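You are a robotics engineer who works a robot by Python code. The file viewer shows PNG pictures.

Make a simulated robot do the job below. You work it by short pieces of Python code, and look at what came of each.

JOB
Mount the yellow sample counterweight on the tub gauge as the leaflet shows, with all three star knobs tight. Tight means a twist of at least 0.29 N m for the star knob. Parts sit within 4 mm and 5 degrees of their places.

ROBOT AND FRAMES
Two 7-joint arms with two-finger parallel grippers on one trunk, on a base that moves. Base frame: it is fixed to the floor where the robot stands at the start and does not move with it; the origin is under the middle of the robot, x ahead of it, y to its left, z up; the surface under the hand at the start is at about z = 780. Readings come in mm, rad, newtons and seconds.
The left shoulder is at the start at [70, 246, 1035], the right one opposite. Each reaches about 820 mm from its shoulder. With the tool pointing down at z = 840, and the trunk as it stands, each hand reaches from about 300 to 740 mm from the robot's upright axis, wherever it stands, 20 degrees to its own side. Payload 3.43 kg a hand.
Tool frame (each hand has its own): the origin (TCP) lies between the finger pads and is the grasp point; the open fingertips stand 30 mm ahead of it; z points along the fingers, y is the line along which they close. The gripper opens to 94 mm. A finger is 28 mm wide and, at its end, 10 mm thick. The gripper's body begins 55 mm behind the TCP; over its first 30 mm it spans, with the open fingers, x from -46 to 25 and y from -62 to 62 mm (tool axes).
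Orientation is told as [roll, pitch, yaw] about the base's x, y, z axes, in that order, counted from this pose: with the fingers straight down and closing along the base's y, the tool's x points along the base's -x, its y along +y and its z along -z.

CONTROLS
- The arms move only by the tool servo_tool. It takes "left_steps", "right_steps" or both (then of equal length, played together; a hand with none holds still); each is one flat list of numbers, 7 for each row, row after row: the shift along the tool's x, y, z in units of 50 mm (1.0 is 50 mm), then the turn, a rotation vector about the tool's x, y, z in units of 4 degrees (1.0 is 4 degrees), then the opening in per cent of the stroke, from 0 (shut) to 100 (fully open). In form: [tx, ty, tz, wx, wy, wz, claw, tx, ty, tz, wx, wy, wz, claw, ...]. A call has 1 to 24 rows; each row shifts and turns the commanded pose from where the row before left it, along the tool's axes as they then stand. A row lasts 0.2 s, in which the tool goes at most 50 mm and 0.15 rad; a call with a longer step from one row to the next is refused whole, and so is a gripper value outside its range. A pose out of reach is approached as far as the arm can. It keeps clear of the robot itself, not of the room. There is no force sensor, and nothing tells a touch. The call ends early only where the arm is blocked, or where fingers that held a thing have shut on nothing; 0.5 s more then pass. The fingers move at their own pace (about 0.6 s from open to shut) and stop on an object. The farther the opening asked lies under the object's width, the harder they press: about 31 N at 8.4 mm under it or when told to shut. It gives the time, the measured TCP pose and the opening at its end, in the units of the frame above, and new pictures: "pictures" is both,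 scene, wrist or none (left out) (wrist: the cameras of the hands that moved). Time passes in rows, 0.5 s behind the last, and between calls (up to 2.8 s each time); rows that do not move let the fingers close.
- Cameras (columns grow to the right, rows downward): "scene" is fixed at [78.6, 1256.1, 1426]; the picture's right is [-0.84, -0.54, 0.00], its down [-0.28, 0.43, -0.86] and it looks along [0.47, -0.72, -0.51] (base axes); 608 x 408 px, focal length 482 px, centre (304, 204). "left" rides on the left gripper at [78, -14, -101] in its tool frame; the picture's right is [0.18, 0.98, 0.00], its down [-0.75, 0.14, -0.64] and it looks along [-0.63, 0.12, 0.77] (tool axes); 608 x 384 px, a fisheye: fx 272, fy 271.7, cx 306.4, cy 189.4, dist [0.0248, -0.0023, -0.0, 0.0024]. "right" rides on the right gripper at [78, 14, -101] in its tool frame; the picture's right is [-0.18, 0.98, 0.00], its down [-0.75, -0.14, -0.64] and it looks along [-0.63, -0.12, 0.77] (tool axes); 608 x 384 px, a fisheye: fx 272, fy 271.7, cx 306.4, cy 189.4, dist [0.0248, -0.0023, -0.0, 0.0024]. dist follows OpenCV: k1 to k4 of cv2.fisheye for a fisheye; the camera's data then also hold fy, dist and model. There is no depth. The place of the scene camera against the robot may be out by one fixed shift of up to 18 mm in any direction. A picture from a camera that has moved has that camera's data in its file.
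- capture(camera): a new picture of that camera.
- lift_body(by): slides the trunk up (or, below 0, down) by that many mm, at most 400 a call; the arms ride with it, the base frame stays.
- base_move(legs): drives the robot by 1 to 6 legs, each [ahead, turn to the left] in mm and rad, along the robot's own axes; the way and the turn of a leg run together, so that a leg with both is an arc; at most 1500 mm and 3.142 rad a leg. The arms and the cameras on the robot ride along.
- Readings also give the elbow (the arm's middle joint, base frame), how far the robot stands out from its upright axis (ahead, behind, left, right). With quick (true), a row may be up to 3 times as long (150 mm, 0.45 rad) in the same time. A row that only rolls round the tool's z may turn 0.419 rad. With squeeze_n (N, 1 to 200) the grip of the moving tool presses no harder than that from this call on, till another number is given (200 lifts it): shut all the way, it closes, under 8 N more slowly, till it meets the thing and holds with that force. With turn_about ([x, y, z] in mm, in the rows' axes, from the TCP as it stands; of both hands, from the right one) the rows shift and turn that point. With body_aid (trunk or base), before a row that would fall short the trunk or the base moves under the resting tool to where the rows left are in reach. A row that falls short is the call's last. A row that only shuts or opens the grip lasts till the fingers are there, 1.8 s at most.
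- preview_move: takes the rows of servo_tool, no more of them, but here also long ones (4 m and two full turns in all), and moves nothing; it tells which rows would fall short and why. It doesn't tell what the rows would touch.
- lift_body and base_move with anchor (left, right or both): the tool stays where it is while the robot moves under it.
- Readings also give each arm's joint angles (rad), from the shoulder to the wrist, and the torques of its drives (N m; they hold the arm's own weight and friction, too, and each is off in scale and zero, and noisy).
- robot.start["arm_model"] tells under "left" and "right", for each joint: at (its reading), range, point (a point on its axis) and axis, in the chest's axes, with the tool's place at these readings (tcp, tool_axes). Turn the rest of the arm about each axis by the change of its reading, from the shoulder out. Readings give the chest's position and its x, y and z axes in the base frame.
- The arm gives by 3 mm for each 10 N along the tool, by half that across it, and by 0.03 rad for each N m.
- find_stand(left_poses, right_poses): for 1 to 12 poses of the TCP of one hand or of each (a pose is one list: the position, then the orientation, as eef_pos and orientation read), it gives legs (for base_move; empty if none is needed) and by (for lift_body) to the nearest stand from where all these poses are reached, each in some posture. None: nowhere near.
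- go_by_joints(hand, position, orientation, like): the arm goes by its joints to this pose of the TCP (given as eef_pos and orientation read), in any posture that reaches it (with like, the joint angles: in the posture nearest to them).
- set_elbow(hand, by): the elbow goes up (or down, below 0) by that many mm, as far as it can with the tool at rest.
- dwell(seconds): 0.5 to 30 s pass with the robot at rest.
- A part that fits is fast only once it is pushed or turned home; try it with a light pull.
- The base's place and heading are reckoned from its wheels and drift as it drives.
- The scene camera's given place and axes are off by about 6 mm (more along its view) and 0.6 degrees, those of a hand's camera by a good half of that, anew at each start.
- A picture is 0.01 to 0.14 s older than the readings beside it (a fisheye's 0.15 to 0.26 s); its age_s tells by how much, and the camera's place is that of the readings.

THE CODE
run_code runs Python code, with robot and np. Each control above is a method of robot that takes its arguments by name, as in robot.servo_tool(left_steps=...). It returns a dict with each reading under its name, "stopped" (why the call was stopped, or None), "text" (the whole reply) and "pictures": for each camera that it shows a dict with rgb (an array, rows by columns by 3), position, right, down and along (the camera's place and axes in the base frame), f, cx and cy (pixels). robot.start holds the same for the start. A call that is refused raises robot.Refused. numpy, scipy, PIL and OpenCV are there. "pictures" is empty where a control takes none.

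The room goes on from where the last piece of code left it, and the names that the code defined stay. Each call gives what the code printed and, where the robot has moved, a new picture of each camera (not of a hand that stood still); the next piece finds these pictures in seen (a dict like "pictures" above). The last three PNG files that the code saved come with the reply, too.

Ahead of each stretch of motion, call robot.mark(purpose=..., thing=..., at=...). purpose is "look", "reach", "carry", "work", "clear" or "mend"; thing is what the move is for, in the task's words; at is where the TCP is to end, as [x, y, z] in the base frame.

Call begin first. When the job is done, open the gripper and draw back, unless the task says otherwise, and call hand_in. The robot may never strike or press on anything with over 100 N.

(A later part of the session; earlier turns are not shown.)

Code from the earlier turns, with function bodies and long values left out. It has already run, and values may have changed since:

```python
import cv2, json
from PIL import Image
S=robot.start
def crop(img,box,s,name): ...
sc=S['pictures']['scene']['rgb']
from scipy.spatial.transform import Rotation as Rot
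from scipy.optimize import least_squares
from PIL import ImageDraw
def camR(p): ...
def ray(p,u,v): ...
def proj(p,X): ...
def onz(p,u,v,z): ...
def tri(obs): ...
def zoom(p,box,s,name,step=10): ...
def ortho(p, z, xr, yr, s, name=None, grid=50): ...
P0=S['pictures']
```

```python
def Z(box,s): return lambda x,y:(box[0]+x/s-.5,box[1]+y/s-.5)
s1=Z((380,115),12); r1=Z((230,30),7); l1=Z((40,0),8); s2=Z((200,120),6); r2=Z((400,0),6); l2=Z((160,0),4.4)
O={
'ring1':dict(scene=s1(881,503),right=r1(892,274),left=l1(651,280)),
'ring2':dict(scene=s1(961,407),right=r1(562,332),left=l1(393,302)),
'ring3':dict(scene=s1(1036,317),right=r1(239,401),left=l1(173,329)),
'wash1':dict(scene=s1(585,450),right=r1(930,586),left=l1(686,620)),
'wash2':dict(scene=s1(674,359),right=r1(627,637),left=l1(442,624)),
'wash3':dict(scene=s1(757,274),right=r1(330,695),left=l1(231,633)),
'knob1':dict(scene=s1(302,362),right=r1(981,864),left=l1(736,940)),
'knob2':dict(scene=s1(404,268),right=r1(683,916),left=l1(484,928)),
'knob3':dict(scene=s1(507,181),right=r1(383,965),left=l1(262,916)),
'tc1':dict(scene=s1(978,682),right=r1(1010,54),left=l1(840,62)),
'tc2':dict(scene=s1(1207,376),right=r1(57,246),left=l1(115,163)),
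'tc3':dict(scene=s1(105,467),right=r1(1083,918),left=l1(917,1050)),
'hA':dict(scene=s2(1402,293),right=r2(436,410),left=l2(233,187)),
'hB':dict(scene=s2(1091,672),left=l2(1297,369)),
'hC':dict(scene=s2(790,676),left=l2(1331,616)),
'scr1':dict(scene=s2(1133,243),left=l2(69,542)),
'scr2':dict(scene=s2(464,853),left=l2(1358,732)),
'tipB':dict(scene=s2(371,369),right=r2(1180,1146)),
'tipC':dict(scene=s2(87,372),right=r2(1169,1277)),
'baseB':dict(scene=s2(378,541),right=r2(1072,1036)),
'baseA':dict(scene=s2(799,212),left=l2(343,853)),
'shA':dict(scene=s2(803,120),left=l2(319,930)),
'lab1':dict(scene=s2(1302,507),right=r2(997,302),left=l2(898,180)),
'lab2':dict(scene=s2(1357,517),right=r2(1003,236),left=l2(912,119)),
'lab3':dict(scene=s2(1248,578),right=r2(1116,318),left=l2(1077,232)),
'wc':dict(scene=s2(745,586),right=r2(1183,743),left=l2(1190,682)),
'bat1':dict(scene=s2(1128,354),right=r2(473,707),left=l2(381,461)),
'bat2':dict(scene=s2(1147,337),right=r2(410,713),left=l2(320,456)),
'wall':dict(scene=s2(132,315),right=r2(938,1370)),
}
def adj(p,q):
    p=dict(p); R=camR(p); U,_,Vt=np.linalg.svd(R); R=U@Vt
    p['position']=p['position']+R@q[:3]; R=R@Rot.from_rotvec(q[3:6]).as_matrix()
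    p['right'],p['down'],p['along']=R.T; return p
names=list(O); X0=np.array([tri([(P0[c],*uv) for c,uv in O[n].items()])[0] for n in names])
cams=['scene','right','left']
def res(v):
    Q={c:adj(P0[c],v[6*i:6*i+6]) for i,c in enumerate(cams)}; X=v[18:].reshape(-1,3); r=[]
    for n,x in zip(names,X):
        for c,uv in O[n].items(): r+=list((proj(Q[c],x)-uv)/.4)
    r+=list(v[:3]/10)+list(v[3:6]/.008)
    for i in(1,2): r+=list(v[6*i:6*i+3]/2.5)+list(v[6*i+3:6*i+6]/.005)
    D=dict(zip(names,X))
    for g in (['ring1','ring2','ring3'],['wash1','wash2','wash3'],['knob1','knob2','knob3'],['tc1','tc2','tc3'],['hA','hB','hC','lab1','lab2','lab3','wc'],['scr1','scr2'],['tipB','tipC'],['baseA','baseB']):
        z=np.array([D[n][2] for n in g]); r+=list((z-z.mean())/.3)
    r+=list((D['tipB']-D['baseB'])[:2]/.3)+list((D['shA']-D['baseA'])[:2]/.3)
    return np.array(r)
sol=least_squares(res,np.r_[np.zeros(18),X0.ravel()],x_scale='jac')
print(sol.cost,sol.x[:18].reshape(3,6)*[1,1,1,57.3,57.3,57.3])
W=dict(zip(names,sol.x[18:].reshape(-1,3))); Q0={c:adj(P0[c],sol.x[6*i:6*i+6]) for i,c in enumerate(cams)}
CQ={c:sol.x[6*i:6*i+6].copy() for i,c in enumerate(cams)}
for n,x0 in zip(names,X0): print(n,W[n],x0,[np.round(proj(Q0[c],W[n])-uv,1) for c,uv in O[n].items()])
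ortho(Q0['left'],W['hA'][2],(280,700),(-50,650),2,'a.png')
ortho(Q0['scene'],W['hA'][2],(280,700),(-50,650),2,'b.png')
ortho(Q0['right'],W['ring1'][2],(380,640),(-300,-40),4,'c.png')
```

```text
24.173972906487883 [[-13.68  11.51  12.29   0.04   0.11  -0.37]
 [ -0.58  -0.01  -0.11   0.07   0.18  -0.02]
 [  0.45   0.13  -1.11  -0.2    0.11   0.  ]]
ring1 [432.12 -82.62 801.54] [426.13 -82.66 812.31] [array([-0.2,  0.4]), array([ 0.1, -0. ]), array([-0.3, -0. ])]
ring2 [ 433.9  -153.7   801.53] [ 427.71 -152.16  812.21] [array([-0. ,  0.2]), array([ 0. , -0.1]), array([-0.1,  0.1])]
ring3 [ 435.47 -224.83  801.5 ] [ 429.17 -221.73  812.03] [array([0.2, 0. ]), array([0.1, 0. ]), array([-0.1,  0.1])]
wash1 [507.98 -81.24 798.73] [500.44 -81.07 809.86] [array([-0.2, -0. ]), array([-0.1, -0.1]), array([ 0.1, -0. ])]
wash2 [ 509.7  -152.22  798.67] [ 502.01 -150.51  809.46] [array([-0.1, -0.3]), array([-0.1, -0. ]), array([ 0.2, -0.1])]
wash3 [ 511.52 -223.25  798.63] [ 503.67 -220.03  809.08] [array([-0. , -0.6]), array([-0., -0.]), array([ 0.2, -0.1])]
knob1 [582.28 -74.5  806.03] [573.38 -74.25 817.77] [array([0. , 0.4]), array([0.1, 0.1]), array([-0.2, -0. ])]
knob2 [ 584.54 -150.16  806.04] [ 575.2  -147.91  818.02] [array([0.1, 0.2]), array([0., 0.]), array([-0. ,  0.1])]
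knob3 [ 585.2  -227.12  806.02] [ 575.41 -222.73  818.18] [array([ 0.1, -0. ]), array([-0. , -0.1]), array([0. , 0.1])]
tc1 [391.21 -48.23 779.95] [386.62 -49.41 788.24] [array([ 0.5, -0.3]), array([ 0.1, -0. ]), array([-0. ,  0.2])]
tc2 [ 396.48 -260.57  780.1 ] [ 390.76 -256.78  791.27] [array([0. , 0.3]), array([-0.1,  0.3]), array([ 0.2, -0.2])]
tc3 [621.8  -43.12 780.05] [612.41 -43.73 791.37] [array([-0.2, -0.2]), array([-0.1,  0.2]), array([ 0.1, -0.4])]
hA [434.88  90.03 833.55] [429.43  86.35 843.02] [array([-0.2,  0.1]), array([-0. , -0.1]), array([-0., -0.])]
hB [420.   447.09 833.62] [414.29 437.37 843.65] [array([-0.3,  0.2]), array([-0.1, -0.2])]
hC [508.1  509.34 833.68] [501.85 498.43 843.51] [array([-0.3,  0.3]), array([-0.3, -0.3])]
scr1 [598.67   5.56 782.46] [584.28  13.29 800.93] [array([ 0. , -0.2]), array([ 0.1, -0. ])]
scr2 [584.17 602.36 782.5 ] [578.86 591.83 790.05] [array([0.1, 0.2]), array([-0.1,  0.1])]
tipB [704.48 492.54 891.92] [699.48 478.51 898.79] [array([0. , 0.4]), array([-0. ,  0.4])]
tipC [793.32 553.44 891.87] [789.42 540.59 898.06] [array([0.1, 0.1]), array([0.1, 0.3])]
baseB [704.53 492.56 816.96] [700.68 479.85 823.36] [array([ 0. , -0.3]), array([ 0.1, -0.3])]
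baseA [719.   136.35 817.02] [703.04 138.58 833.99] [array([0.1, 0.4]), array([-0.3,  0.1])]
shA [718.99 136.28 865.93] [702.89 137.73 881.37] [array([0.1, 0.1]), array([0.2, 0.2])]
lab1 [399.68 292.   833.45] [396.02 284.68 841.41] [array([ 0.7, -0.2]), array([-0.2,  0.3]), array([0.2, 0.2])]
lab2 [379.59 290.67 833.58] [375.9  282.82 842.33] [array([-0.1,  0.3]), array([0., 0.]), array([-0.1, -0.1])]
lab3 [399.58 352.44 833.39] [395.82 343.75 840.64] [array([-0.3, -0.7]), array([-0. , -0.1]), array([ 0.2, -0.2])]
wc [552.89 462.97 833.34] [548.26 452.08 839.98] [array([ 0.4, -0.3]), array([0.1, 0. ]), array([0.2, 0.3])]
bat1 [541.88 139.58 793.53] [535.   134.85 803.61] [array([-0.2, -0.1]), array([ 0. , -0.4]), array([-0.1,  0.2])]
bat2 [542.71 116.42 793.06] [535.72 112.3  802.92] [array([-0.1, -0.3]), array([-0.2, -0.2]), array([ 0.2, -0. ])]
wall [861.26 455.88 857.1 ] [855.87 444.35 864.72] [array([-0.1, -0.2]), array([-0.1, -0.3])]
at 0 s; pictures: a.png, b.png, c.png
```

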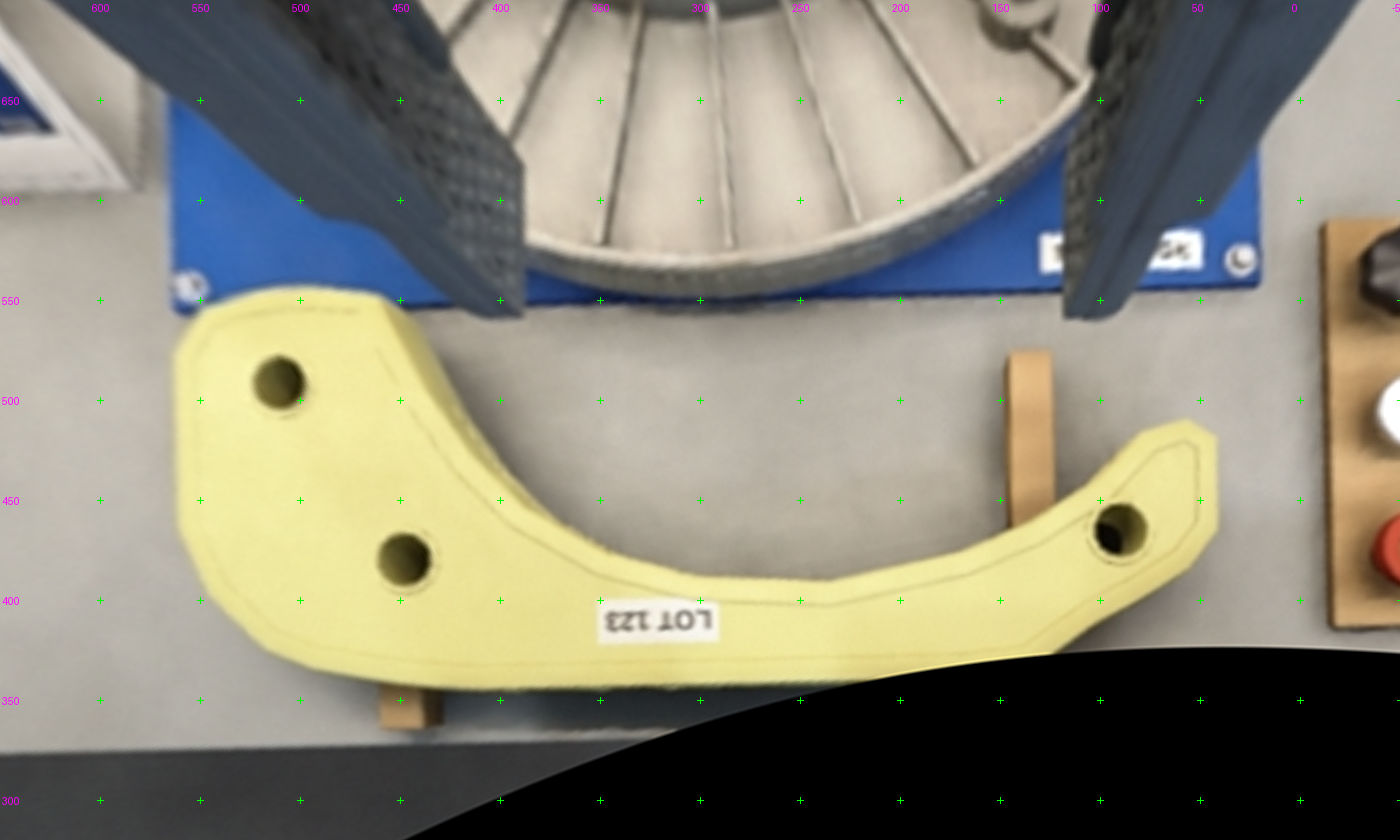

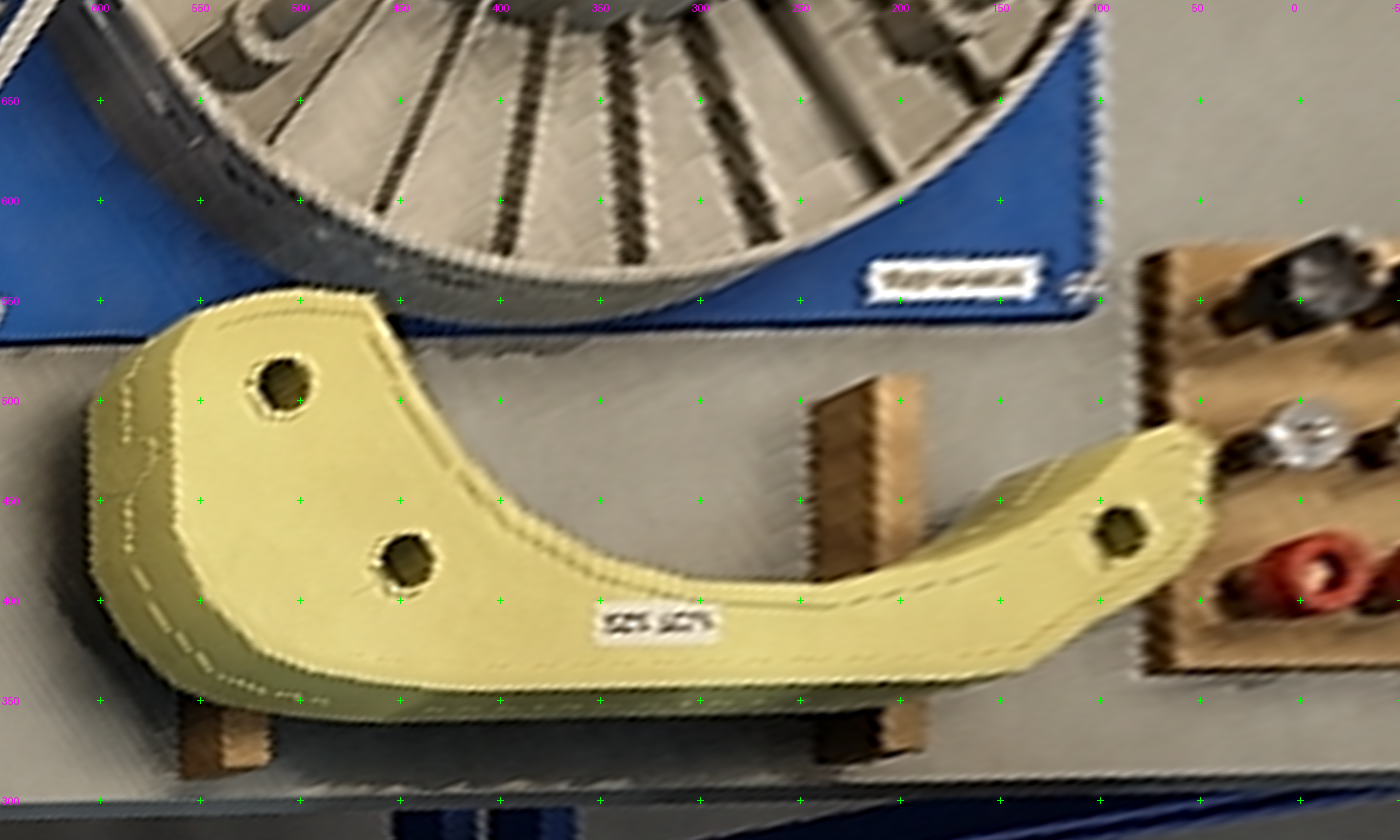

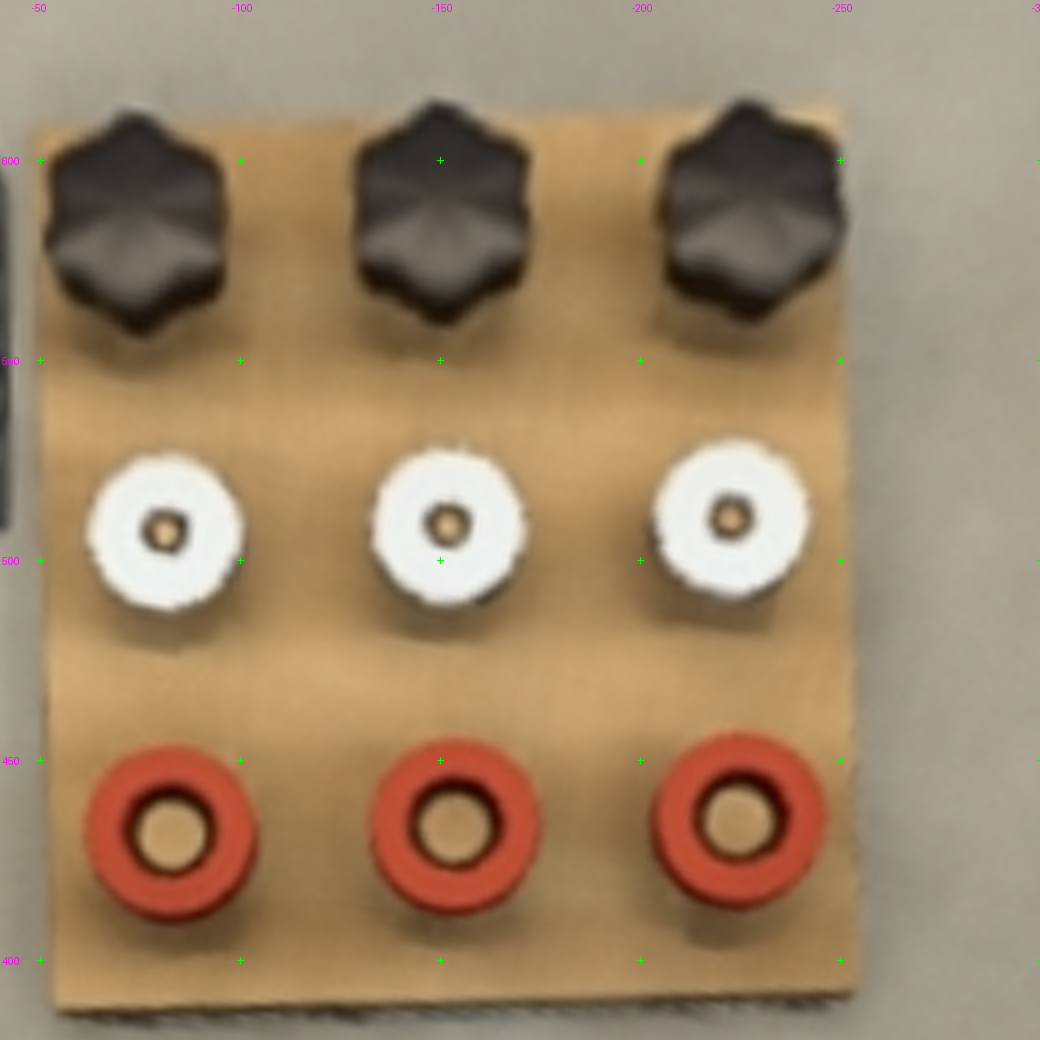

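```python
print('leaf br',tri([(Q0['scene'],244.5,262.5),(Q0['left'],467,187.5)]))
for z in (900,950,1000,1050): print(z,onz(Q0['scene'],178.7,134,z))
print('leaf bl',tri([(Q0['scene'],68,407),(Q0['left'],559,205)]))
# outline
out=np.array([(175,355),(200,310),(250,292),(305,285),(380,295),(410,360),(445,425),(510,500),(600,553),(700,576),(830,581),(960,552),(1040,515),(1090,480),(1140,432),(1190,420),(1217,437),(1217,527),(1190,568),(1090,625),(1030,668),(950,680),(700,687),(480,690),(400,684),(310,668),(265,645),(210,590),(178,525)],float)
OUT=np.c_[700-out[:,1]/2,650-out[:,0]/2]
m=cv2.moments(OUT.astype(np.float32)); print('area',m['m00'],'com',m['m10']/m['m00'],m['m01']/m['m00'])
AM=S['arm_model']
def fk(h,q,full=False):
    m=AM[h]; R=np.eye(3); t=np.zeros(3); pts=[];axs=[]
    for i in range(7):
        a=np.array(m['axis'][i]);a=a/np.linalg.norm(a); p=np.array(m['point'][i])
        pts.append(R@p+t); axs.append(R@a)
        Ri=Rot.from_rotvec(a*(q[i]-m['at'][i])).as_matrix()
        t=R@(p-Ri@p)+t; R=R@Ri
    T=R@np.array(m['tcp'])+t; RR=R@np.array(m['tool_axes']).T
    return (T,RR,np.array(pts),np.array(axs)) if full else (T,RR)
print(fk('left',S['left_joint angles']))
LP=[[432,-83,815,0,0,0],[435,-225,815,0,0,0],[585,-227,820,0,0,0],[719,136,930,0,0,0],[704,492,930,0,0,0],[793,553,930,0,0,0],[793,553,850,0,0,0],[395,370,825,0,0,1.57]]
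print(robot.find_stand(left_poses=LP))
print(robot.find_stand(left_poses=LP[4:],right_poses=LP[:4]))
zoom(P0['scene'],(400,0,608,408),3,'a.png',20)
```

```text
leaf br (array([642.3 , 639.08, 779.01]), [array([0.2, 0.2]), array([-0. ,  0.3])])
900 [1051.84  409.73  900.  ]
950 [957.77 493.08 950.  ]
1000 [ 863.7   576.42 1000.  ]
1050 [ 769.63  659.77 1050.  ]
leaf bl (array([ 637.05, 1059.33,  778.54]), [array([1., 1.]), array([-0. ,  0.7])])
area 49359.5 com 429.52790243013 356.51065482159794
(array([436.57, 220.47,  74.75]), array([[-1., -0., -0.],
       [-0.,  1.,  0.],
       [ 0.,  0., -1.]]))
{'stopped': None, 'text': 'legs: [[300.0, 0.0], [0.0, -0.262]]\nby: 200.0', 'legs': [[300.0, 0.0], [0.0, -0.262]], 'by': 200.0, 'pictures': {}}
{'stopped': None, 'text': 'legs: [[0.0, 0.785], [424.3, 0.0], [0.0, -0.785]]\nby: 200.0', 'legs': [[0.0, 0.785], [424.3, 0.0], [0.0, -0.785]], 'by': 200.0, 'pictures': {}}
at 0 s; pictures: scene, a.png
```

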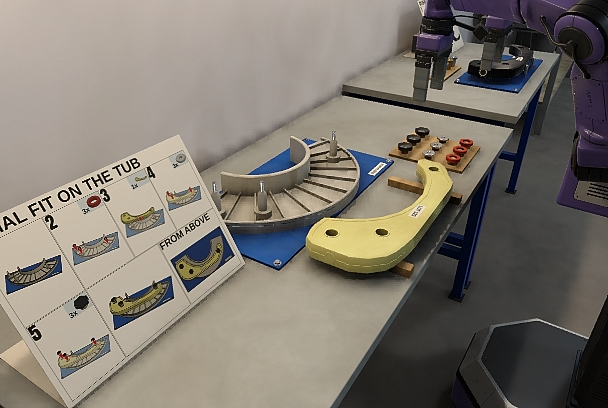

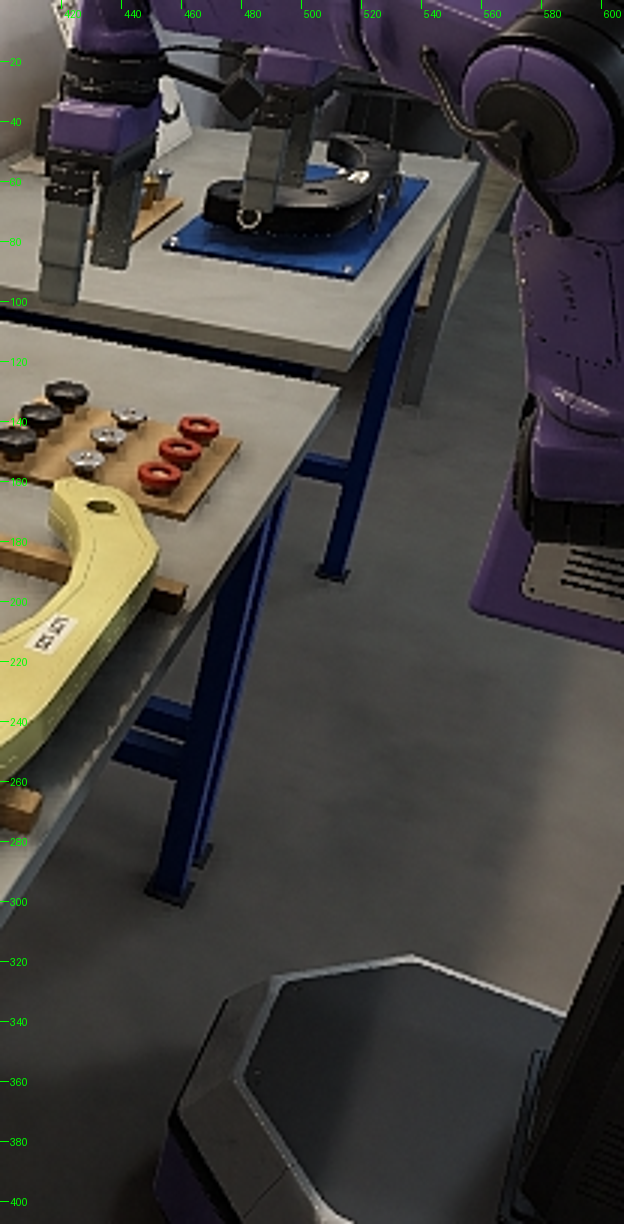

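```python
sc=Q0['scene']
def ony(p,u,v,y):
    d=ray(p,u,v); return p['position']+d*(y-p['position'][1])/d[1]
print('leg',onz(sc,456,297,0),onz(sc,467,285,0),onz(sc,511,191,0))
print('table corner',onz(sc,513,129,774),onz(sc,342,95,774),onz(sc,335,407,774))
for y in (100,150,200): print('plate',ony(sc,557,202,y),'torso',ony(sc,572,170,y),ony(sc,572,75,y))
for z in (200,250,300): print('base',z,[onz(sc,*uv,z)[:2] for uv in [(491,326),(537,318),(479,360),(506,400),(475,333),(457,370)]])
for z in (650,700,750): print(z,onz(sc,557,202,z),onz(sc,570,162,z),onz(sc,607,215,z))
Rdown=np.diag([-1.,1,-1])
def Rz(a): return Rot.from_rotvec([0,0,a]).as_matrix()
def ik(h,P,R,q0,w=0.02):
    lo,hi=np.array(AM[h]['range']).T
    def f(q):
        T,RR=fk(h,q); return np.r_[(T-P)/100,Rot.from_matrix(RR@R.T).as_rotvec()*3,w*(q-q0)*.1]
    s=least_squares(f,np.clip(q0,lo+.011,hi-.011),bounds=(lo+.01,hi-.01),max_nfev=60)
    return s.x,np.linalg.norm(s.fun[:6])*100
q0=np.array(S['left_joint angles'])
pts={'r1':(432,-83,815),'r3':(435,-225,815),'k3':(585,-227,820),'A':(719,136,930),'B':(704,492,930),'Ch':(793,553,940),'Cl':(793,553,845),'W':(395,357,825)}
for (bx,by,hd,dz) in [(120,0,0,0),(150,0,0,0),(150,0,-.2,0),(120,0,-.3,0),(150,0,0,100)]:
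    print(bx,by,hd,dz)
    for n,p in pts.items():
        Pc=Rz(-hd)@(np.array(p)-[bx,by,1034.7+dz]); q,e=ik('left',Pc,Rz(-hd)@Rdown,q0)
        print('  ',n,round(e,1),q,fk('left',q,True)[2][3])
```

```text
leg [ 402.92 -444.67    0.  ] [ 387.02 -550.87    0.  ] [  427.12 -1568.63     0.  ]
table corner [ 344.45 -492.24  774.  ] [1033.87 -486.68  774.  ] [307.28 836.22 774.  ]
plate [124.95 100.   834.21] torso [115.52 100.   921.72] [ 170.45  100.   1130.02]
plate [123.55 150.   859.03] torso [114.53 150.   942.77] [ 167.1   150.   1142.09]
plate [122.16 200.   883.85] torso [113.54 200.   963.82] [ 163.74  200.   1154.15]
base 200 [array([ 210.03, -122.91]), array([  84.11, -252.72]), array([202.39,  51.22]), array([ 93.85, 157.98]), array([246.94, -59.24]), array([248.69, 129.25])]
base 250 [array([205.18, -65.77]), array([  84.46, -190.22]), array([197.85, 101.16]), array([ 93.8, 203.5]), array([240.56,  -4.74]), array([242.24, 175.96])]
base 300 [array([200.33,  -8.64]), array([  84.81, -127.72]), array([193.32, 151.1 ]), array([ 93.75, 249.03]), array([234.18,  49.77]), array([235.79, 222.68])]
650 [ 135.29 -271.1   650.  ] [ 143.84 -613.73  650.  ] [  -3.49 -270.75  650.  ]
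700 [ 132.48 -170.37  700.  ] [ 140.47 -490.45  700.  ] [   2.84 -170.05  700.  ]
750 [129.67 -69.65 750.  ] [ 137.11 -367.18  750.  ] [  9.16 -69.35 750.  ]
120 0 0 0
   r1 0.0 [ 2.42 -0.22  0.96  1.91 -0.47 -0.88  1.69] [264.76 159.23 197.97]
   r3 0.0 [ 1.61 -0.39  1.46  1.31 -0.96 -1.75  2.23] [326.21 108.58   6.77]
   k3 23.3 [ 1.51 -0.39  1.57  0.87 -1.06 -1.83  1.84] [325.68 108.4  -16.2 ]
   A 0.0 [ 2.28  0.16  0.57  1.21 -0.12 -1.48  0.92] [305.16 275.31 168.96]
   B 0.0 [ 2.28  0.75  0.43  1.   -0.31 -1.67  0.4 ] [255.49 433.72 123.11]
   Ch 47.8 [ 1.84  0.51  0.39  0.19  0.09 -1.88  0.17] [326.69 376.93  41.31]
   Cl 42.1 [ 1.67  0.52  0.46  0.19  0.   -1.7   0.09] [329.3  378.26  -0.05]
   W 18.4 [ 2.32  2.05  0.84  2.5  -0.93 -2.3   1.39] [  0.23 513.4  -92.13]
150 0 0 0
   r1 0.0 [ 2.53 -0.27  0.99  1.98 -0.4  -0.8   1.67] [240.3  145.03 213.21]
   r3 0.0 [ 1.47 -0.39  1.55  1.38 -1.05 -1.91  2.39] [324.78 108.41 -26.81]
   k3 14.5 [ 1.5  -0.39  1.57  0.95 -1.05 -1.85  1.93] [325.6 108.4 -17.4]
   A 0.0 [ 2.37  0.21  0.57  1.39 -0.17 -1.4   0.95] [288.47 289.77 187.29]
   B 0.0 [ 2.42  0.84  0.38  1.2  -0.4  -1.64  0.45] [223.63 454.98 132.48]
   Ch 25.5 [ 1.85  0.52  0.35  0.19  0.16 -1.94  0.18] [323.71 382.18  42.73]
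   Cl 19.6 [ 1.67  0.55  0.53  0.19 -0.04 -1.76  0.1 ] [326.48 383.66   0.13]
   W 40.2 [ 2.19  2.09  0.96  2.5  -0.9  -2.28  1.32] [-19.35 510.02 -84.7 ]
150 0 -0.2 0
   r1 0.0 [ 2.57 -0.14  0.9   2.14 -0.45 -0.72  1.78] [237.72 181.61 228.91]
   r3 0.0 [ 2.24 -0.38  1.05  1.57 -0.48 -1.1   1.99] [282.41 116.29 150.57]
   k3 0.0 [ 2.12 -0.39  0.78  1.16 -0.21 -1.24  1.58] [302.33 116.6  117.82]
   A 0.0 [ 2.53  0.49  0.44  1.65 -0.32 -1.37  1.06] [240.86 371.91 199.34]
   B 0.0 [ 2.96  1.21  0.06  1.39 -0.62 -1.81  0.62] [118.38 516.25  97.47]
   Ch 0.0 [ 1.99  0.83  0.44  0.32 -0.08 -1.97  0.19] [267.94 451.2   59.23]
   Cl 0.0 [ 1.93  0.9   0.4   0.52 -0.18 -1.65  0.09] [256.78 465.65  40.89]
   W 61.5 [ 1.6   2.41  1.45  2.5  -0.95 -1.92  0.91] [-126.56  460.82   -9.34]
120 0 -0.3 0
   r1 0.0 [ 2.57 -0.05  0.78  2.17 -0.47 -0.71  1.76] [243.78 209.8  230.62]
   r3 0.0 [ 2.34 -0.33  0.9   1.62 -0.33 -1.    1.84] [274.35 130.21 171.64]
   k3 0.0 [ 2.17 -0.34  0.62  1.2  -0.07 -1.18  1.47] [304.62 134.55 130.95]
   A 0.0 [ 2.56  0.59  0.37  1.62 -0.35 -1.4   1.06] [227.15 399.75 190.96]
   B 0.0 [ 2.96  1.52  0.38  1.32 -0.79 -2.21  0.84] [101.46 535.01  18.96]
   Ch 10.2 [ 1.92  0.92  0.7   0.19 -0.28 -2.03  0.19] [256.46 465.39  43.68]
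   Cl 4.1 [ 1.67  0.95  0.93  0.19 -0.43 -1.83  0.09] [258.59 467.89   0.18]
   W 49.1 [ 1.5   2.52  1.51  2.5  -0.97 -1.81  0.84] [-148.58  438.04   14.39]
150 0 0 100
   r1 0.0 [ 2.22 -0.39  0.86  1.9  -0.81 -0.67  1.9 ] [288.56 115.67 140.91]
   r3 0.0 [ 1.19 -0.39  1.45  1.3  -1.34 -1.82  2.29] [306.62 108.6  -98.4 ]
   k3 20.1 [ 1.24 -0.39  1.57  0.9  -1.36 -1.74  1.84] [312.22 108.4  -83.37]
   A 0.0 [ 2.21  0.18  0.52  1.43 -0.32 -1.15  0.9 ] [316.29 282.78 150.64]
   B 0.0 [ 2.25  0.86  0.36  1.24 -0.51 -1.37  0.36] [240.71 458.99 101.52]
   Ch 19.6 [ 1.66  0.55  0.53  0.19 -0.04 -1.75  0.1 ] [326.47 383.66  -2.13]
   Cl 26.1 [ 1.49  0.54  0.59  0.19 -0.12 -1.54  0.01] [323.42 382.02 -44.76]
   W 14.3 [ 2.96  0.91 -0.6   2.5  -1.57 -0.67  1.03] [124.13 484.73 157.94]
at 0 s; pictures: none, as the robot has not moved
```

```python
for y in (60,100,150): print('column',ony(sc,607,296,y),ony(sc,577,398,y),ony(sc,578,351,y))
m=AM['left']; 
def fkw(Qs):
    # vectorised wrist and elbow for the first 4 joints
    n=len(Qs); R=np.tile(np.eye(3),(n,1,1)); t=np.zeros((n,3))
    for i in range(4):
        a=np.array(m['axis'][i]);a=a/np.linalg.norm(a); p=np.array(m['point'][i])
        if i==3: E=R@p+t
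        Ri=Rot.from_rotvec(np.outer(Qs[:,i]-m['at'][i],a)).as_matrix()
        t=np.einsum('nij,nj->ni',R,p-Ri@p)+t; R=R@Ri
    return R@np.array(m['point'][5])+t,E,R@np.array(m['axis'][4])
for e in (0.04,.2,.5,.7,.9,2.2,2.3,2.4,2.5):
    print(e,np.linalg.norm(fkw(np.array([[2,0,0,e]]))[0][0]-m['point'][1]).round(0),end='; ')
from scipy.spatial import cKDTree
rng=np.random.default_rng(0); lo,hi=np.array(m['range']).T
Qs=rng.uniform([.8,lo[1],-1.5,.2],[hi[0],2.2,2,hi[3]],(1500000,4))
Wp,E,A5=fkw(Qs); mg=np.minimum(Qs-np.r_[lo[:3],.35],hi[:4]-Qs).min(1)
ok=(E[:,2]>Wp[:,2]-60)
trees={t:cKDTree(Wp[ok&(mg>t)]) for t in (0,.05,.1,.15,.2,.25,.3)}
def marg(P):
    r=np.full(len(P),-.1)
    for t,tr in trees.items(): r[tr.query(P,distance_upper_bound=11)[0]<11]=t
    return r
pts={'r1':(432,-83,818),'r1h':(432,-83,860),'r3':(435,-225,818),'r3h':(435,-225,860),'k3':(585,-227,820),'k3h':(585,-227,870),'A':(719,136,845),'Ch':(793,553,950),'Cl':(793,553,845),'W':(390,336,826),'Wh':(400,336,860)}
PP=np.array(list(pts.values()),float)+[0,0,190]
rs=[]
for bx in range(100,330,20):
 for by in range(-100,101,25):
  for hd in np.arange(-.7,.11,.1):
   for dz in (0,50,100,150,200):
    Pc=(PP-[bx,by,1034.7+dz])@Rz(hd); g=marg(Pc)
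    rs.append((g.min(),g[:-2].min(),g[-2:].min(),g.mean(),bx,by,round(hd,2),dz,Pc[0,0].round()))
rs=np.array(rs)
print(); 
good=rs[rs[:,-1]>215]
print(good[np.lexsort((-good[:,3],-good[:,0]))][:15]); print(good[np.lexsort((-good[:,3],-good[:,1]))][:15])
```

```text
column [-45.92  60.   595.13] [-76.35  60.   224.22] [-34.21  60.   391.21]
column [-41.3  100.   622.29] [-70.72 100.   263.76] [-29.98 100.   425.17]
column [-35.52 150.   656.25] [-63.68 150.   313.17] [-24.69 150.   467.63]
0.04 625.0; 0.2 627.0; 0.5 619.0; 0.7 607.0; 0.9 588.0; 2.2 338.0; 2.3 312.0; 2.4 284.0; 2.5 257.0; 
[[  0.1    0.15   0.1    0.25 200.   -50.    -0.5  200.   219.  ]
 [  0.1    0.1    0.15   0.24 180.   -25.    -0.7  200.   230.  ]
 [  0.05   0.15   0.05   0.25 160.     0.    -0.7  200.   262.  ]
 [  0.05   0.25   0.05   0.25 180.   -25.    -0.5  200.   249.  ]
 [  0.05   0.2    0.05   0.25 200.   -25.    -0.5  200.   231.  ]
 [  0.05   0.15   0.05   0.25 180.     0.    -0.7  200.   246.  ]
 [  0.05   0.2    0.05   0.25 200.   -50.    -0.4  200.   227.  ]
 [  0.05   0.15   0.05   0.25 200.   -25.    -0.6  200.   224.  ]
 [  0.05   0.15   0.05   0.25 200.     0.    -0.7  200.   231.  ]
 [  0.05   0.15   0.05   0.25 220.     0.    -0.7  200.   216.  ]
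 [  0.05   0.15   0.05   0.24 180.   -25.    -0.6  200.   241.  ]
 [  0.05   0.05   0.05   0.24 120.    25.    -0.7  200.   308.  ]
 [  0.05   0.1    0.05   0.24 200.   -50.    -0.3  200.   231.  ]
 [  0.05   0.05   0.05   0.23 140.     0.    -0.6  200.   288.  ]
 [  0.     0.3    0.     0.25 160.     0.    -0.5  200.   278.  ]]
[[  0.     0.3    0.     0.25 160.     0.    -0.5  200.   278.  ]
 [  0.     0.3    0.     0.25 140.    25.    -0.6  200.   302.  ]
 [  0.     0.3    0.     0.25 200.   -25.    -0.3  200.   239.  ]
 [ -0.1    0.3   -0.1    0.24 100.    75.    -0.7  200.   356.  ]
 [ -0.1    0.3   -0.1    0.24 120.    50.    -0.7  200.   324.  ]
 [ -0.1    0.3   -0.1    0.24 120.    50.    -0.6  200.   333.  ]
 [ -0.1    0.3   -0.1    0.24 140.    50.    -0.7  200.   309.  ]
 [ -0.1    0.3   -0.1    0.24 160.    25.    -0.6  200.   285.  ]
 [ -0.1    0.3   -0.1    0.24 160.    25.    -0.5  200.   290.  ]
 [ -0.1    0.3   -0.1    0.24 180.     0.    -0.5  200.   261.  ]
 [ -0.1    0.3   -0.1    0.24 180.     0.    -0.4  200.   264.  ]
 [ -0.1    0.3   -0.1    0.24 180.     0.    -0.3  200.   265.  ]
 [ -0.1    0.3   -0.1    0.24 180.    25.    -0.6  200.   269.  ]
 [ -0.1    0.3   -0.1    0.24 180.    50.    -0.7  200.   278.  ]
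 [ -0.1    0.3   -0.1    0.24 200.     0.    -0.5  200.   243.  ]]
at 0 s; pictures: none, as the robot has not moved
```

```python
def RPY(o): return Rot.from_euler('xyz',o).as_matrix()@Rdown
def Ry(yaw): return Rz(yaw)@Rdown
def rows_from(P,R,poses):
    out=[]
    for (P2,R2,g) in poses:
        d=R.T@(np.array(P2,float)-P)/50; w=Rot.from_matrix(R.T@R2).as_rotvec()/np.radians(4)
        out+=list(d)+list(w)+[g]; P=np.array(P2,float);R=R2
    return [float(x) for x in out]
def prev_stand(st,path):
    bx,by,hd,dz=st
    ps=[(Rz(-hd)@(np.array(p[:3],float)-[bx,by,dz]),Ry(p[3]-hd),100) for p in path]
    return robot.preview_move(left_steps=rows_from(np.array(S['left_eef_pos']),RPY(S['left_orientation']),ps))
y0=-.9
ringpath=[(432,-83,880,y0),(432,-83,818,y0),(432,-83,850,y0),(600,100,950,-.3),(793,553,950,0.3),(793,553,845,0.3),(793,553,950,.3),(600,100,950,-.3),(435,-225,880,y0),(435,-225,818,y0),(585,-227,880,y0),(585,-227,818,y0)]
for st in [(188,-40,-.42,130),(190,-50,-.55,130),(180,-25,-.6,130),(180,-25,-.6,200)]:
    print(st,prev_stand(st,ringpath)['text'])
for st in [(188,-40,-.42,210),(190,-50,-.55,210),(180,-25,-.6,200)]:
  for yw in (1.57,-1.57):
    wp=[(704,492,950,0),(500,380,930,yw),(390,336,872,yw),(390,336,826,yw),(390,336,845,yw),(500,360,940,yw),(675,382,945,yw),(675,382,860,yw)]
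    print(st,yw,prev_stand(st,wp)['text'])
```

```text
(188, -40, -0.42, 130) left hand would fall short: row 4, 5, 6, 7, 9 (row 4: joint 4 at its end (1 is at the shoulder); short by 210.0 mm and 0.471 rad; another posture of the arm reaches the last pose; with body_aid the robot looks for a place from which the rows are in reach)
(190, -50, -0.55, 130) left hand would fall short: row 1, 2, 3, 4, 5, 6, 7, 8, 9 (row 1: joint 4 at its end (1 is at the shoulder); short by 146.0 mm and 0.105 rad; another posture of the arm reaches the last pose; with body_aid the robot looks for a place from which the rows are in reach)
(180, -25, -0.6, 130) left hand would fall short: row 1, 4, 5, 6, 7, 8, 9 (row 1: joint 4 at its end (1 is at the shoulder); short by 108.0 mm and 0.087 rad; another posture of the arm reaches the last pose; with body_aid the robot looks for a place from which the rows are in reach)
(180, -25, -0.6, 200) left hand would fall short: row 4, 5, 8, 9, 10, 11, 12 (row 4: joint 4 at its end (1 is at the shoulder); short by 179.0 mm and 0.401 rad; another posture of the arm reaches the last pose; with body_aid the robot looks for a place from which the rows are in reach)
(188, -40, -0.42, 210) 1.57 every row is in reach
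(188, -40, -0.42, 210) -1.57 every row is in reach
(190, -50, -0.55, 210) 1.57 every row is in reach
(190, -50, -0.55, 210) -1.57 every row is in reach
(180, -25, -0.6, 200) 1.57 every row is in reach
(180, -25, -0.6, 200) -1.57 every row is in reach
at 0 s; pictures: scene
```

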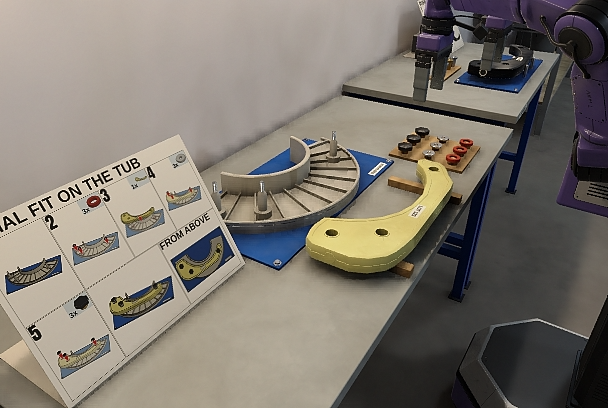

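```python
ringpath=[(600,-100,1000,-.6),(440,-83,870,y0),(432,-83,818,y0),(432,-83,850,y0),(650,0,930,-.5),(720,200,950,0),(793,553,950,0.3),(793,553,845,0.3),(793,553,950,.3),(720,100,950,-.3),(435,-225,880,y0),(435,-225,818,y0),(585,-227,880,y0),(585,-227,818,y0)]
for st in [(188,-40,-.42,130),(174,-9,-.42,130),(174,-9,-.42,200),(180,-20,-.38,200),(180,-20,-.38,150)]:
    print(st,prev_stand(st,ringpath)['text'])
for st in [(174,-9,-.42,200),(180,-20,-.38,200),(174,-9,-.42,220)]:
  for yw in (1.57,-1.57):
    wp=[(704,492,950,0),(520,400,930,yw),(400,336,872,yw),(390,336,826,yw),(390,336,845,yw),(520,370,940,yw),(675,382,945,yw),(675,382,860,yw)]
    print(st,yw,prev_stand(st,wp)['text'])
```

```text
(188, -40, -0.42, 130) every row is in reach
(174, -9, -0.42, 130) every row is in reach
(174, -9, -0.42, 200) every row is in reach
(180, -20, -0.38, 200) every row is in reach
(180, -20, -0.38, 150) every row is in reach
(174, -9, -0.42, 200) 1.57 left hand would fall short: row 3, 6 (row 3: joint 2, 4 at its end (1 is at the shoulder); short by 58.0 mm and 0.0 rad; another posture of the arm reaches the last pose; with body_aid the robot looks for a place from which the rows are in reach)
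(174, -9, -0.42, 200) -1.57 left hand would fall short: row 3, 6 (row 3: joint 2, 4 at its end (1 is at the shoulder); short by 58.0 mm and 0.0 rad; another posture of the arm reaches the last pose; with body_aid the robot looks for a place from which the rows are in reach)
(180, -20, -0.38, 200) 1.57 left hand would fall short: row 3 (row 3: joint 2, 4 at its end (1 is at the shoulder); short by 47.0 mm and 0.0 rad; another posture of the arm reaches the last pose; with body_aid the robot looks for a place from which the rows are in reach)
(180, -20, -0.38, 200) -1.57 left hand would fall short: row 3 (row 3: joint 2, 4 at its end (1 is at the shoulder); short by 47.0 mm and 0.0 rad; another posture of the arm reaches the last pose; with body_aid the robot looks for a place from which the rows are in reach)
(174, -9, -0.42, 220) 1.57 left hand would fall short: row 3 (row 3: joint 4 at its end (1 is at the shoulder); short by 13.0 mm and 0.0 rad; another posture of the arm reaches the last pose; with body_aid the robot looks for a place from which the rows are in reach)
(174, -9, -0.42, 220) -1.57 left hand would fall short: row 3 (row 3: joint 4 at its end (1 is at the shoulder); short by 13.0 mm and 0.0 rad; another posture of the arm reaches the last pose; with body_aid the robot looks for a place from which the rows are in reach)
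at 0 s; pictures: scene
```

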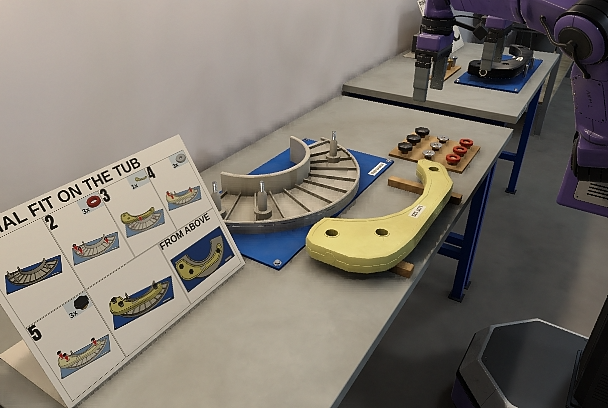

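```python
PICS={'0':P0}; ST={'0':S}
def show(r,keys=('time_s','left_eef_pos','left_orientation','left_finger_gap','left_joint angles','left_joint torques','left_elbow','chest position')):
    print('stopped:',r['stopped'],'|',' | '.join(f"{k.replace('left_','')}: {r[k]}" for k in keys if k in r))
def snap(tag,r,cams=('left',)):
    PICS[tag]={c:robot.capture(camera=c)['pictures'][c] for c in cams}; ST[tag]=r
robot.mark(purpose='reach',thing='red rings on the tray',at=[676,-35,1240])
r=robot.lift_body(by=130); print(r['text'])
snap('1',r,('left','right','scene'))
r=robot.base_move(legs=[[193,-0.45]]); print(r['text'])
snap('2',r,('left','right','scene'))
```

```text
time_s: 2.2
left_eef_pos: [437.0, 220.6, 1239.0]
left_orientation: [0.0, 0.001, 0.001]
left_finger_gap: 94.1
left_joint angles: [2.958, 0.529, 0.539, 1.721, 0.051, -1.871, 1.136]
left_joint torques: [9.75, -2.97, 3.83, -6.8, 0.12, -0.09, 0.03]
left_elbow: [143.6, 379.0, 1410.6]
right_eef_pos: [395.6, -154.0, 1229.2]
right_orientation: [-0.001, 0.001, -0.001]
right_finger_gap: 94.2
right_joint angles: [2.69, 0.695, 1.038, 1.85, 1.737, 2.018, -2.857]
right_joint torques: [10.91, -1.97, 6.37, -5.63, 0.02, 0.02, 0.07]
right_elbow: [185.7, -412.8, 1373.6]
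trunk travel left (down, up): [-745.0, 95.0]
robot x, y, heading: [-0.7, 3.2, -0.004]
stands out: [495.0, 272.0, 457.0, 488.0]
chest position: [0.7, -0.5, 1164.9]
chest axes: [[1.0, 0.0, -0.0003], [0.0, 1.0, 0.0], [0.0003, 0.0, 1.0]]
time_s: 4.4
left_eef_pos: [674.7, -43.6, 1238.9]
left_orientation: [0.0, 0.002, -0.463]
left_finger_gap: 94.1
left_joint angles: [2.962, 0.527, 0.539, 1.721, 0.052, -1.873, 1.136]
left_joint torques: [9.45, -3.25, 3.92, -6.99, 0.15, -0.12, -0.01]
left_elbow: [480.6, 231.2, 1414.2]
right_eef_pos: [471.7, -357.9, 1229.2]
right_orientation: [-0.001, 0.002, -0.467]
right_finger_gap: 94.2
right_joint angles: [2.693, 0.695, 1.04, 1.852, 1.737, 2.019, -2.857]
right_joint torques: [10.21, -2.51, 6.51, -6.03, 0.09, 0.01, 0.09]
right_elbow: [168.8, -498.8, 1373.1]
trunk travel left (down, up): [-745.0, 95.0]
robot x, y, heading: [184.6, -46.4, -0.461]
stands out: [496.0, 272.0, 456.0, 489.0]
chest position: [185.9, -44.1, 1164.7]
chest axes: [[0.8942, -0.4477, -0.0013], [0.4477, 0.8942, 0.0005], [0.001, -0.0011, 1.0]]
at 4 s; pictures: scene, right, left
```

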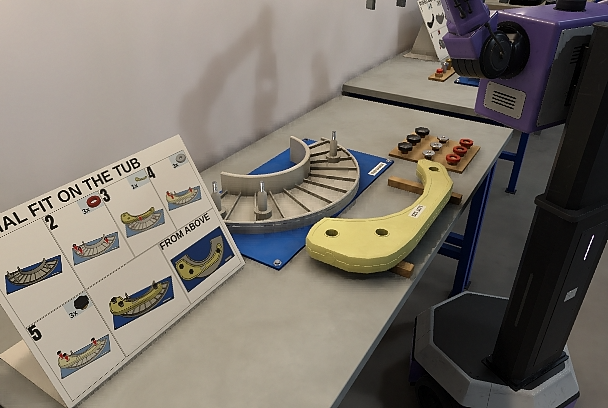

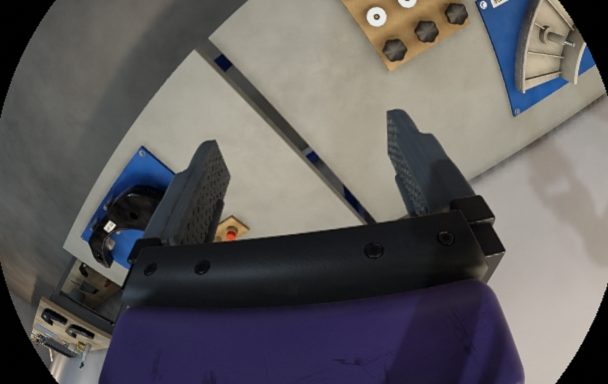

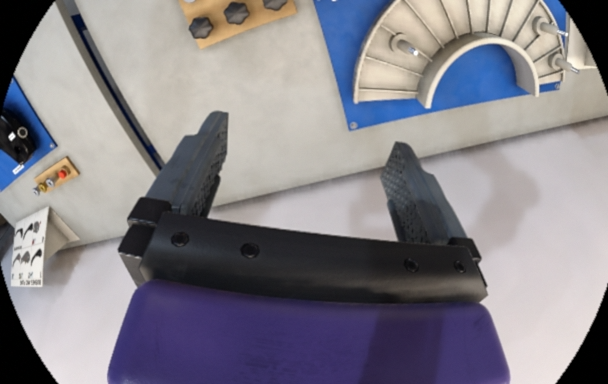

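```python
from scipy.interpolate import PchipInterpolator, CubicSpline
cur=r
def pose(r=None):
    r=r or cur; return np.array(r['left_eef_pos'],float),RPY(r['left_orientation'])
GRIP=100.
def plan(wps,yaw=None,gap=None,v=42,w=.12,start=None,Rend=None,ease=True,minrows=1):
    P,R=start or pose()
    pts=np.vstack([P]+[np.array(p,float) for p in wps])
    d=np.r_[0,np.cumsum(np.maximum(np.linalg.norm(np.diff(pts,axis=0),axis=1),1e-3))]
    f=PchipInterpolator(d,pts); ss=np.linspace(0,d[-1],600); F=f(ss); L=np.r_[0,np.cumsum(np.linalg.norm(np.diff(F,axis=0),axis=1)+1e-9)]
    R2=Rend if Rend is not None else (Ry(yaw) if yaw is not None else R)
    rv=Rot.from_matrix(R2@R.T).as_rotvec(); a=np.linalg.norm(rv)
    n0=max(L[-1]/v,a/w); n=max(minrows,int(np.ceil(n0)))
    wt=np.ones(n)
    if ease and n>=3:
        n=int(np.ceil(n0+1)); wt=np.ones(n); wt[0]=wt[-1]=.5
    u=np.cumsum(wt)/wt.sum()
    g2=GRIP if gap is None else gap/.94
    return (P,R),[(f(np.interp(x*L[-1],L,ss)),Rot.from_rotvec(rv*x).as_matrix()@R,min(100,g2)) for x in u]
def run(pl,pics='none',**kw):
    global cur,GRIP
    (P,R),ps=pl; rows=rows_from(P,R,ps)
    for i in range(0,len(ps),24):
        cur=robot.servo_tool(left_steps=rows[7*i:7*(i+24)],**kw)
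        if cur['stopped'] or 'short' in cur['text']: print(cur['text']); break
    GRIP=ps[-1][2]; show(cur); return cur
def prev(pl):
    (P,R),ps=pl
    if len(ps)>24: ps=ps[1::2]+[ps[-1]]
    return robot.preview_move(left_steps=rows_from(P,R,ps))['text']
def go(*a,kw={},**k):
    pl=plan(*a,**k); t=prev(pl)
    if 'every row is in reach' not in t: raise Exception(t)
    return run(pl,**kw)
robot.mark(purpose='reach',thing='red ring',at=[435,-225,820])
go([(590,-160,1080),(480,-222,935)],yaw=-.9,gap=64)
snap('3',cur,('left','scene'))
zoom(PICS['3']['left'],(0,0,608,384),2.5,'a.png',20)
```

```text
stopped: None | time_s: 7.2 | eef_pos: [478.4, -220.0, 936.5] | orientation: [0.0, -0.005, -0.903] | finger_gap: 63.8 | joint angles: [2.325, -0.007, 0.904, 2.011, -0.693, -0.92, 1.283] | joint torques: [11.18, 4.51, 3.83, -4.25, 0.13, 0.09, 0.02] | elbow: [547.4, 23.7, 1344.5] | chest position: [184.4, -42.6, 1163.9]
at 7 s; pictures: scene, left, a.png
```

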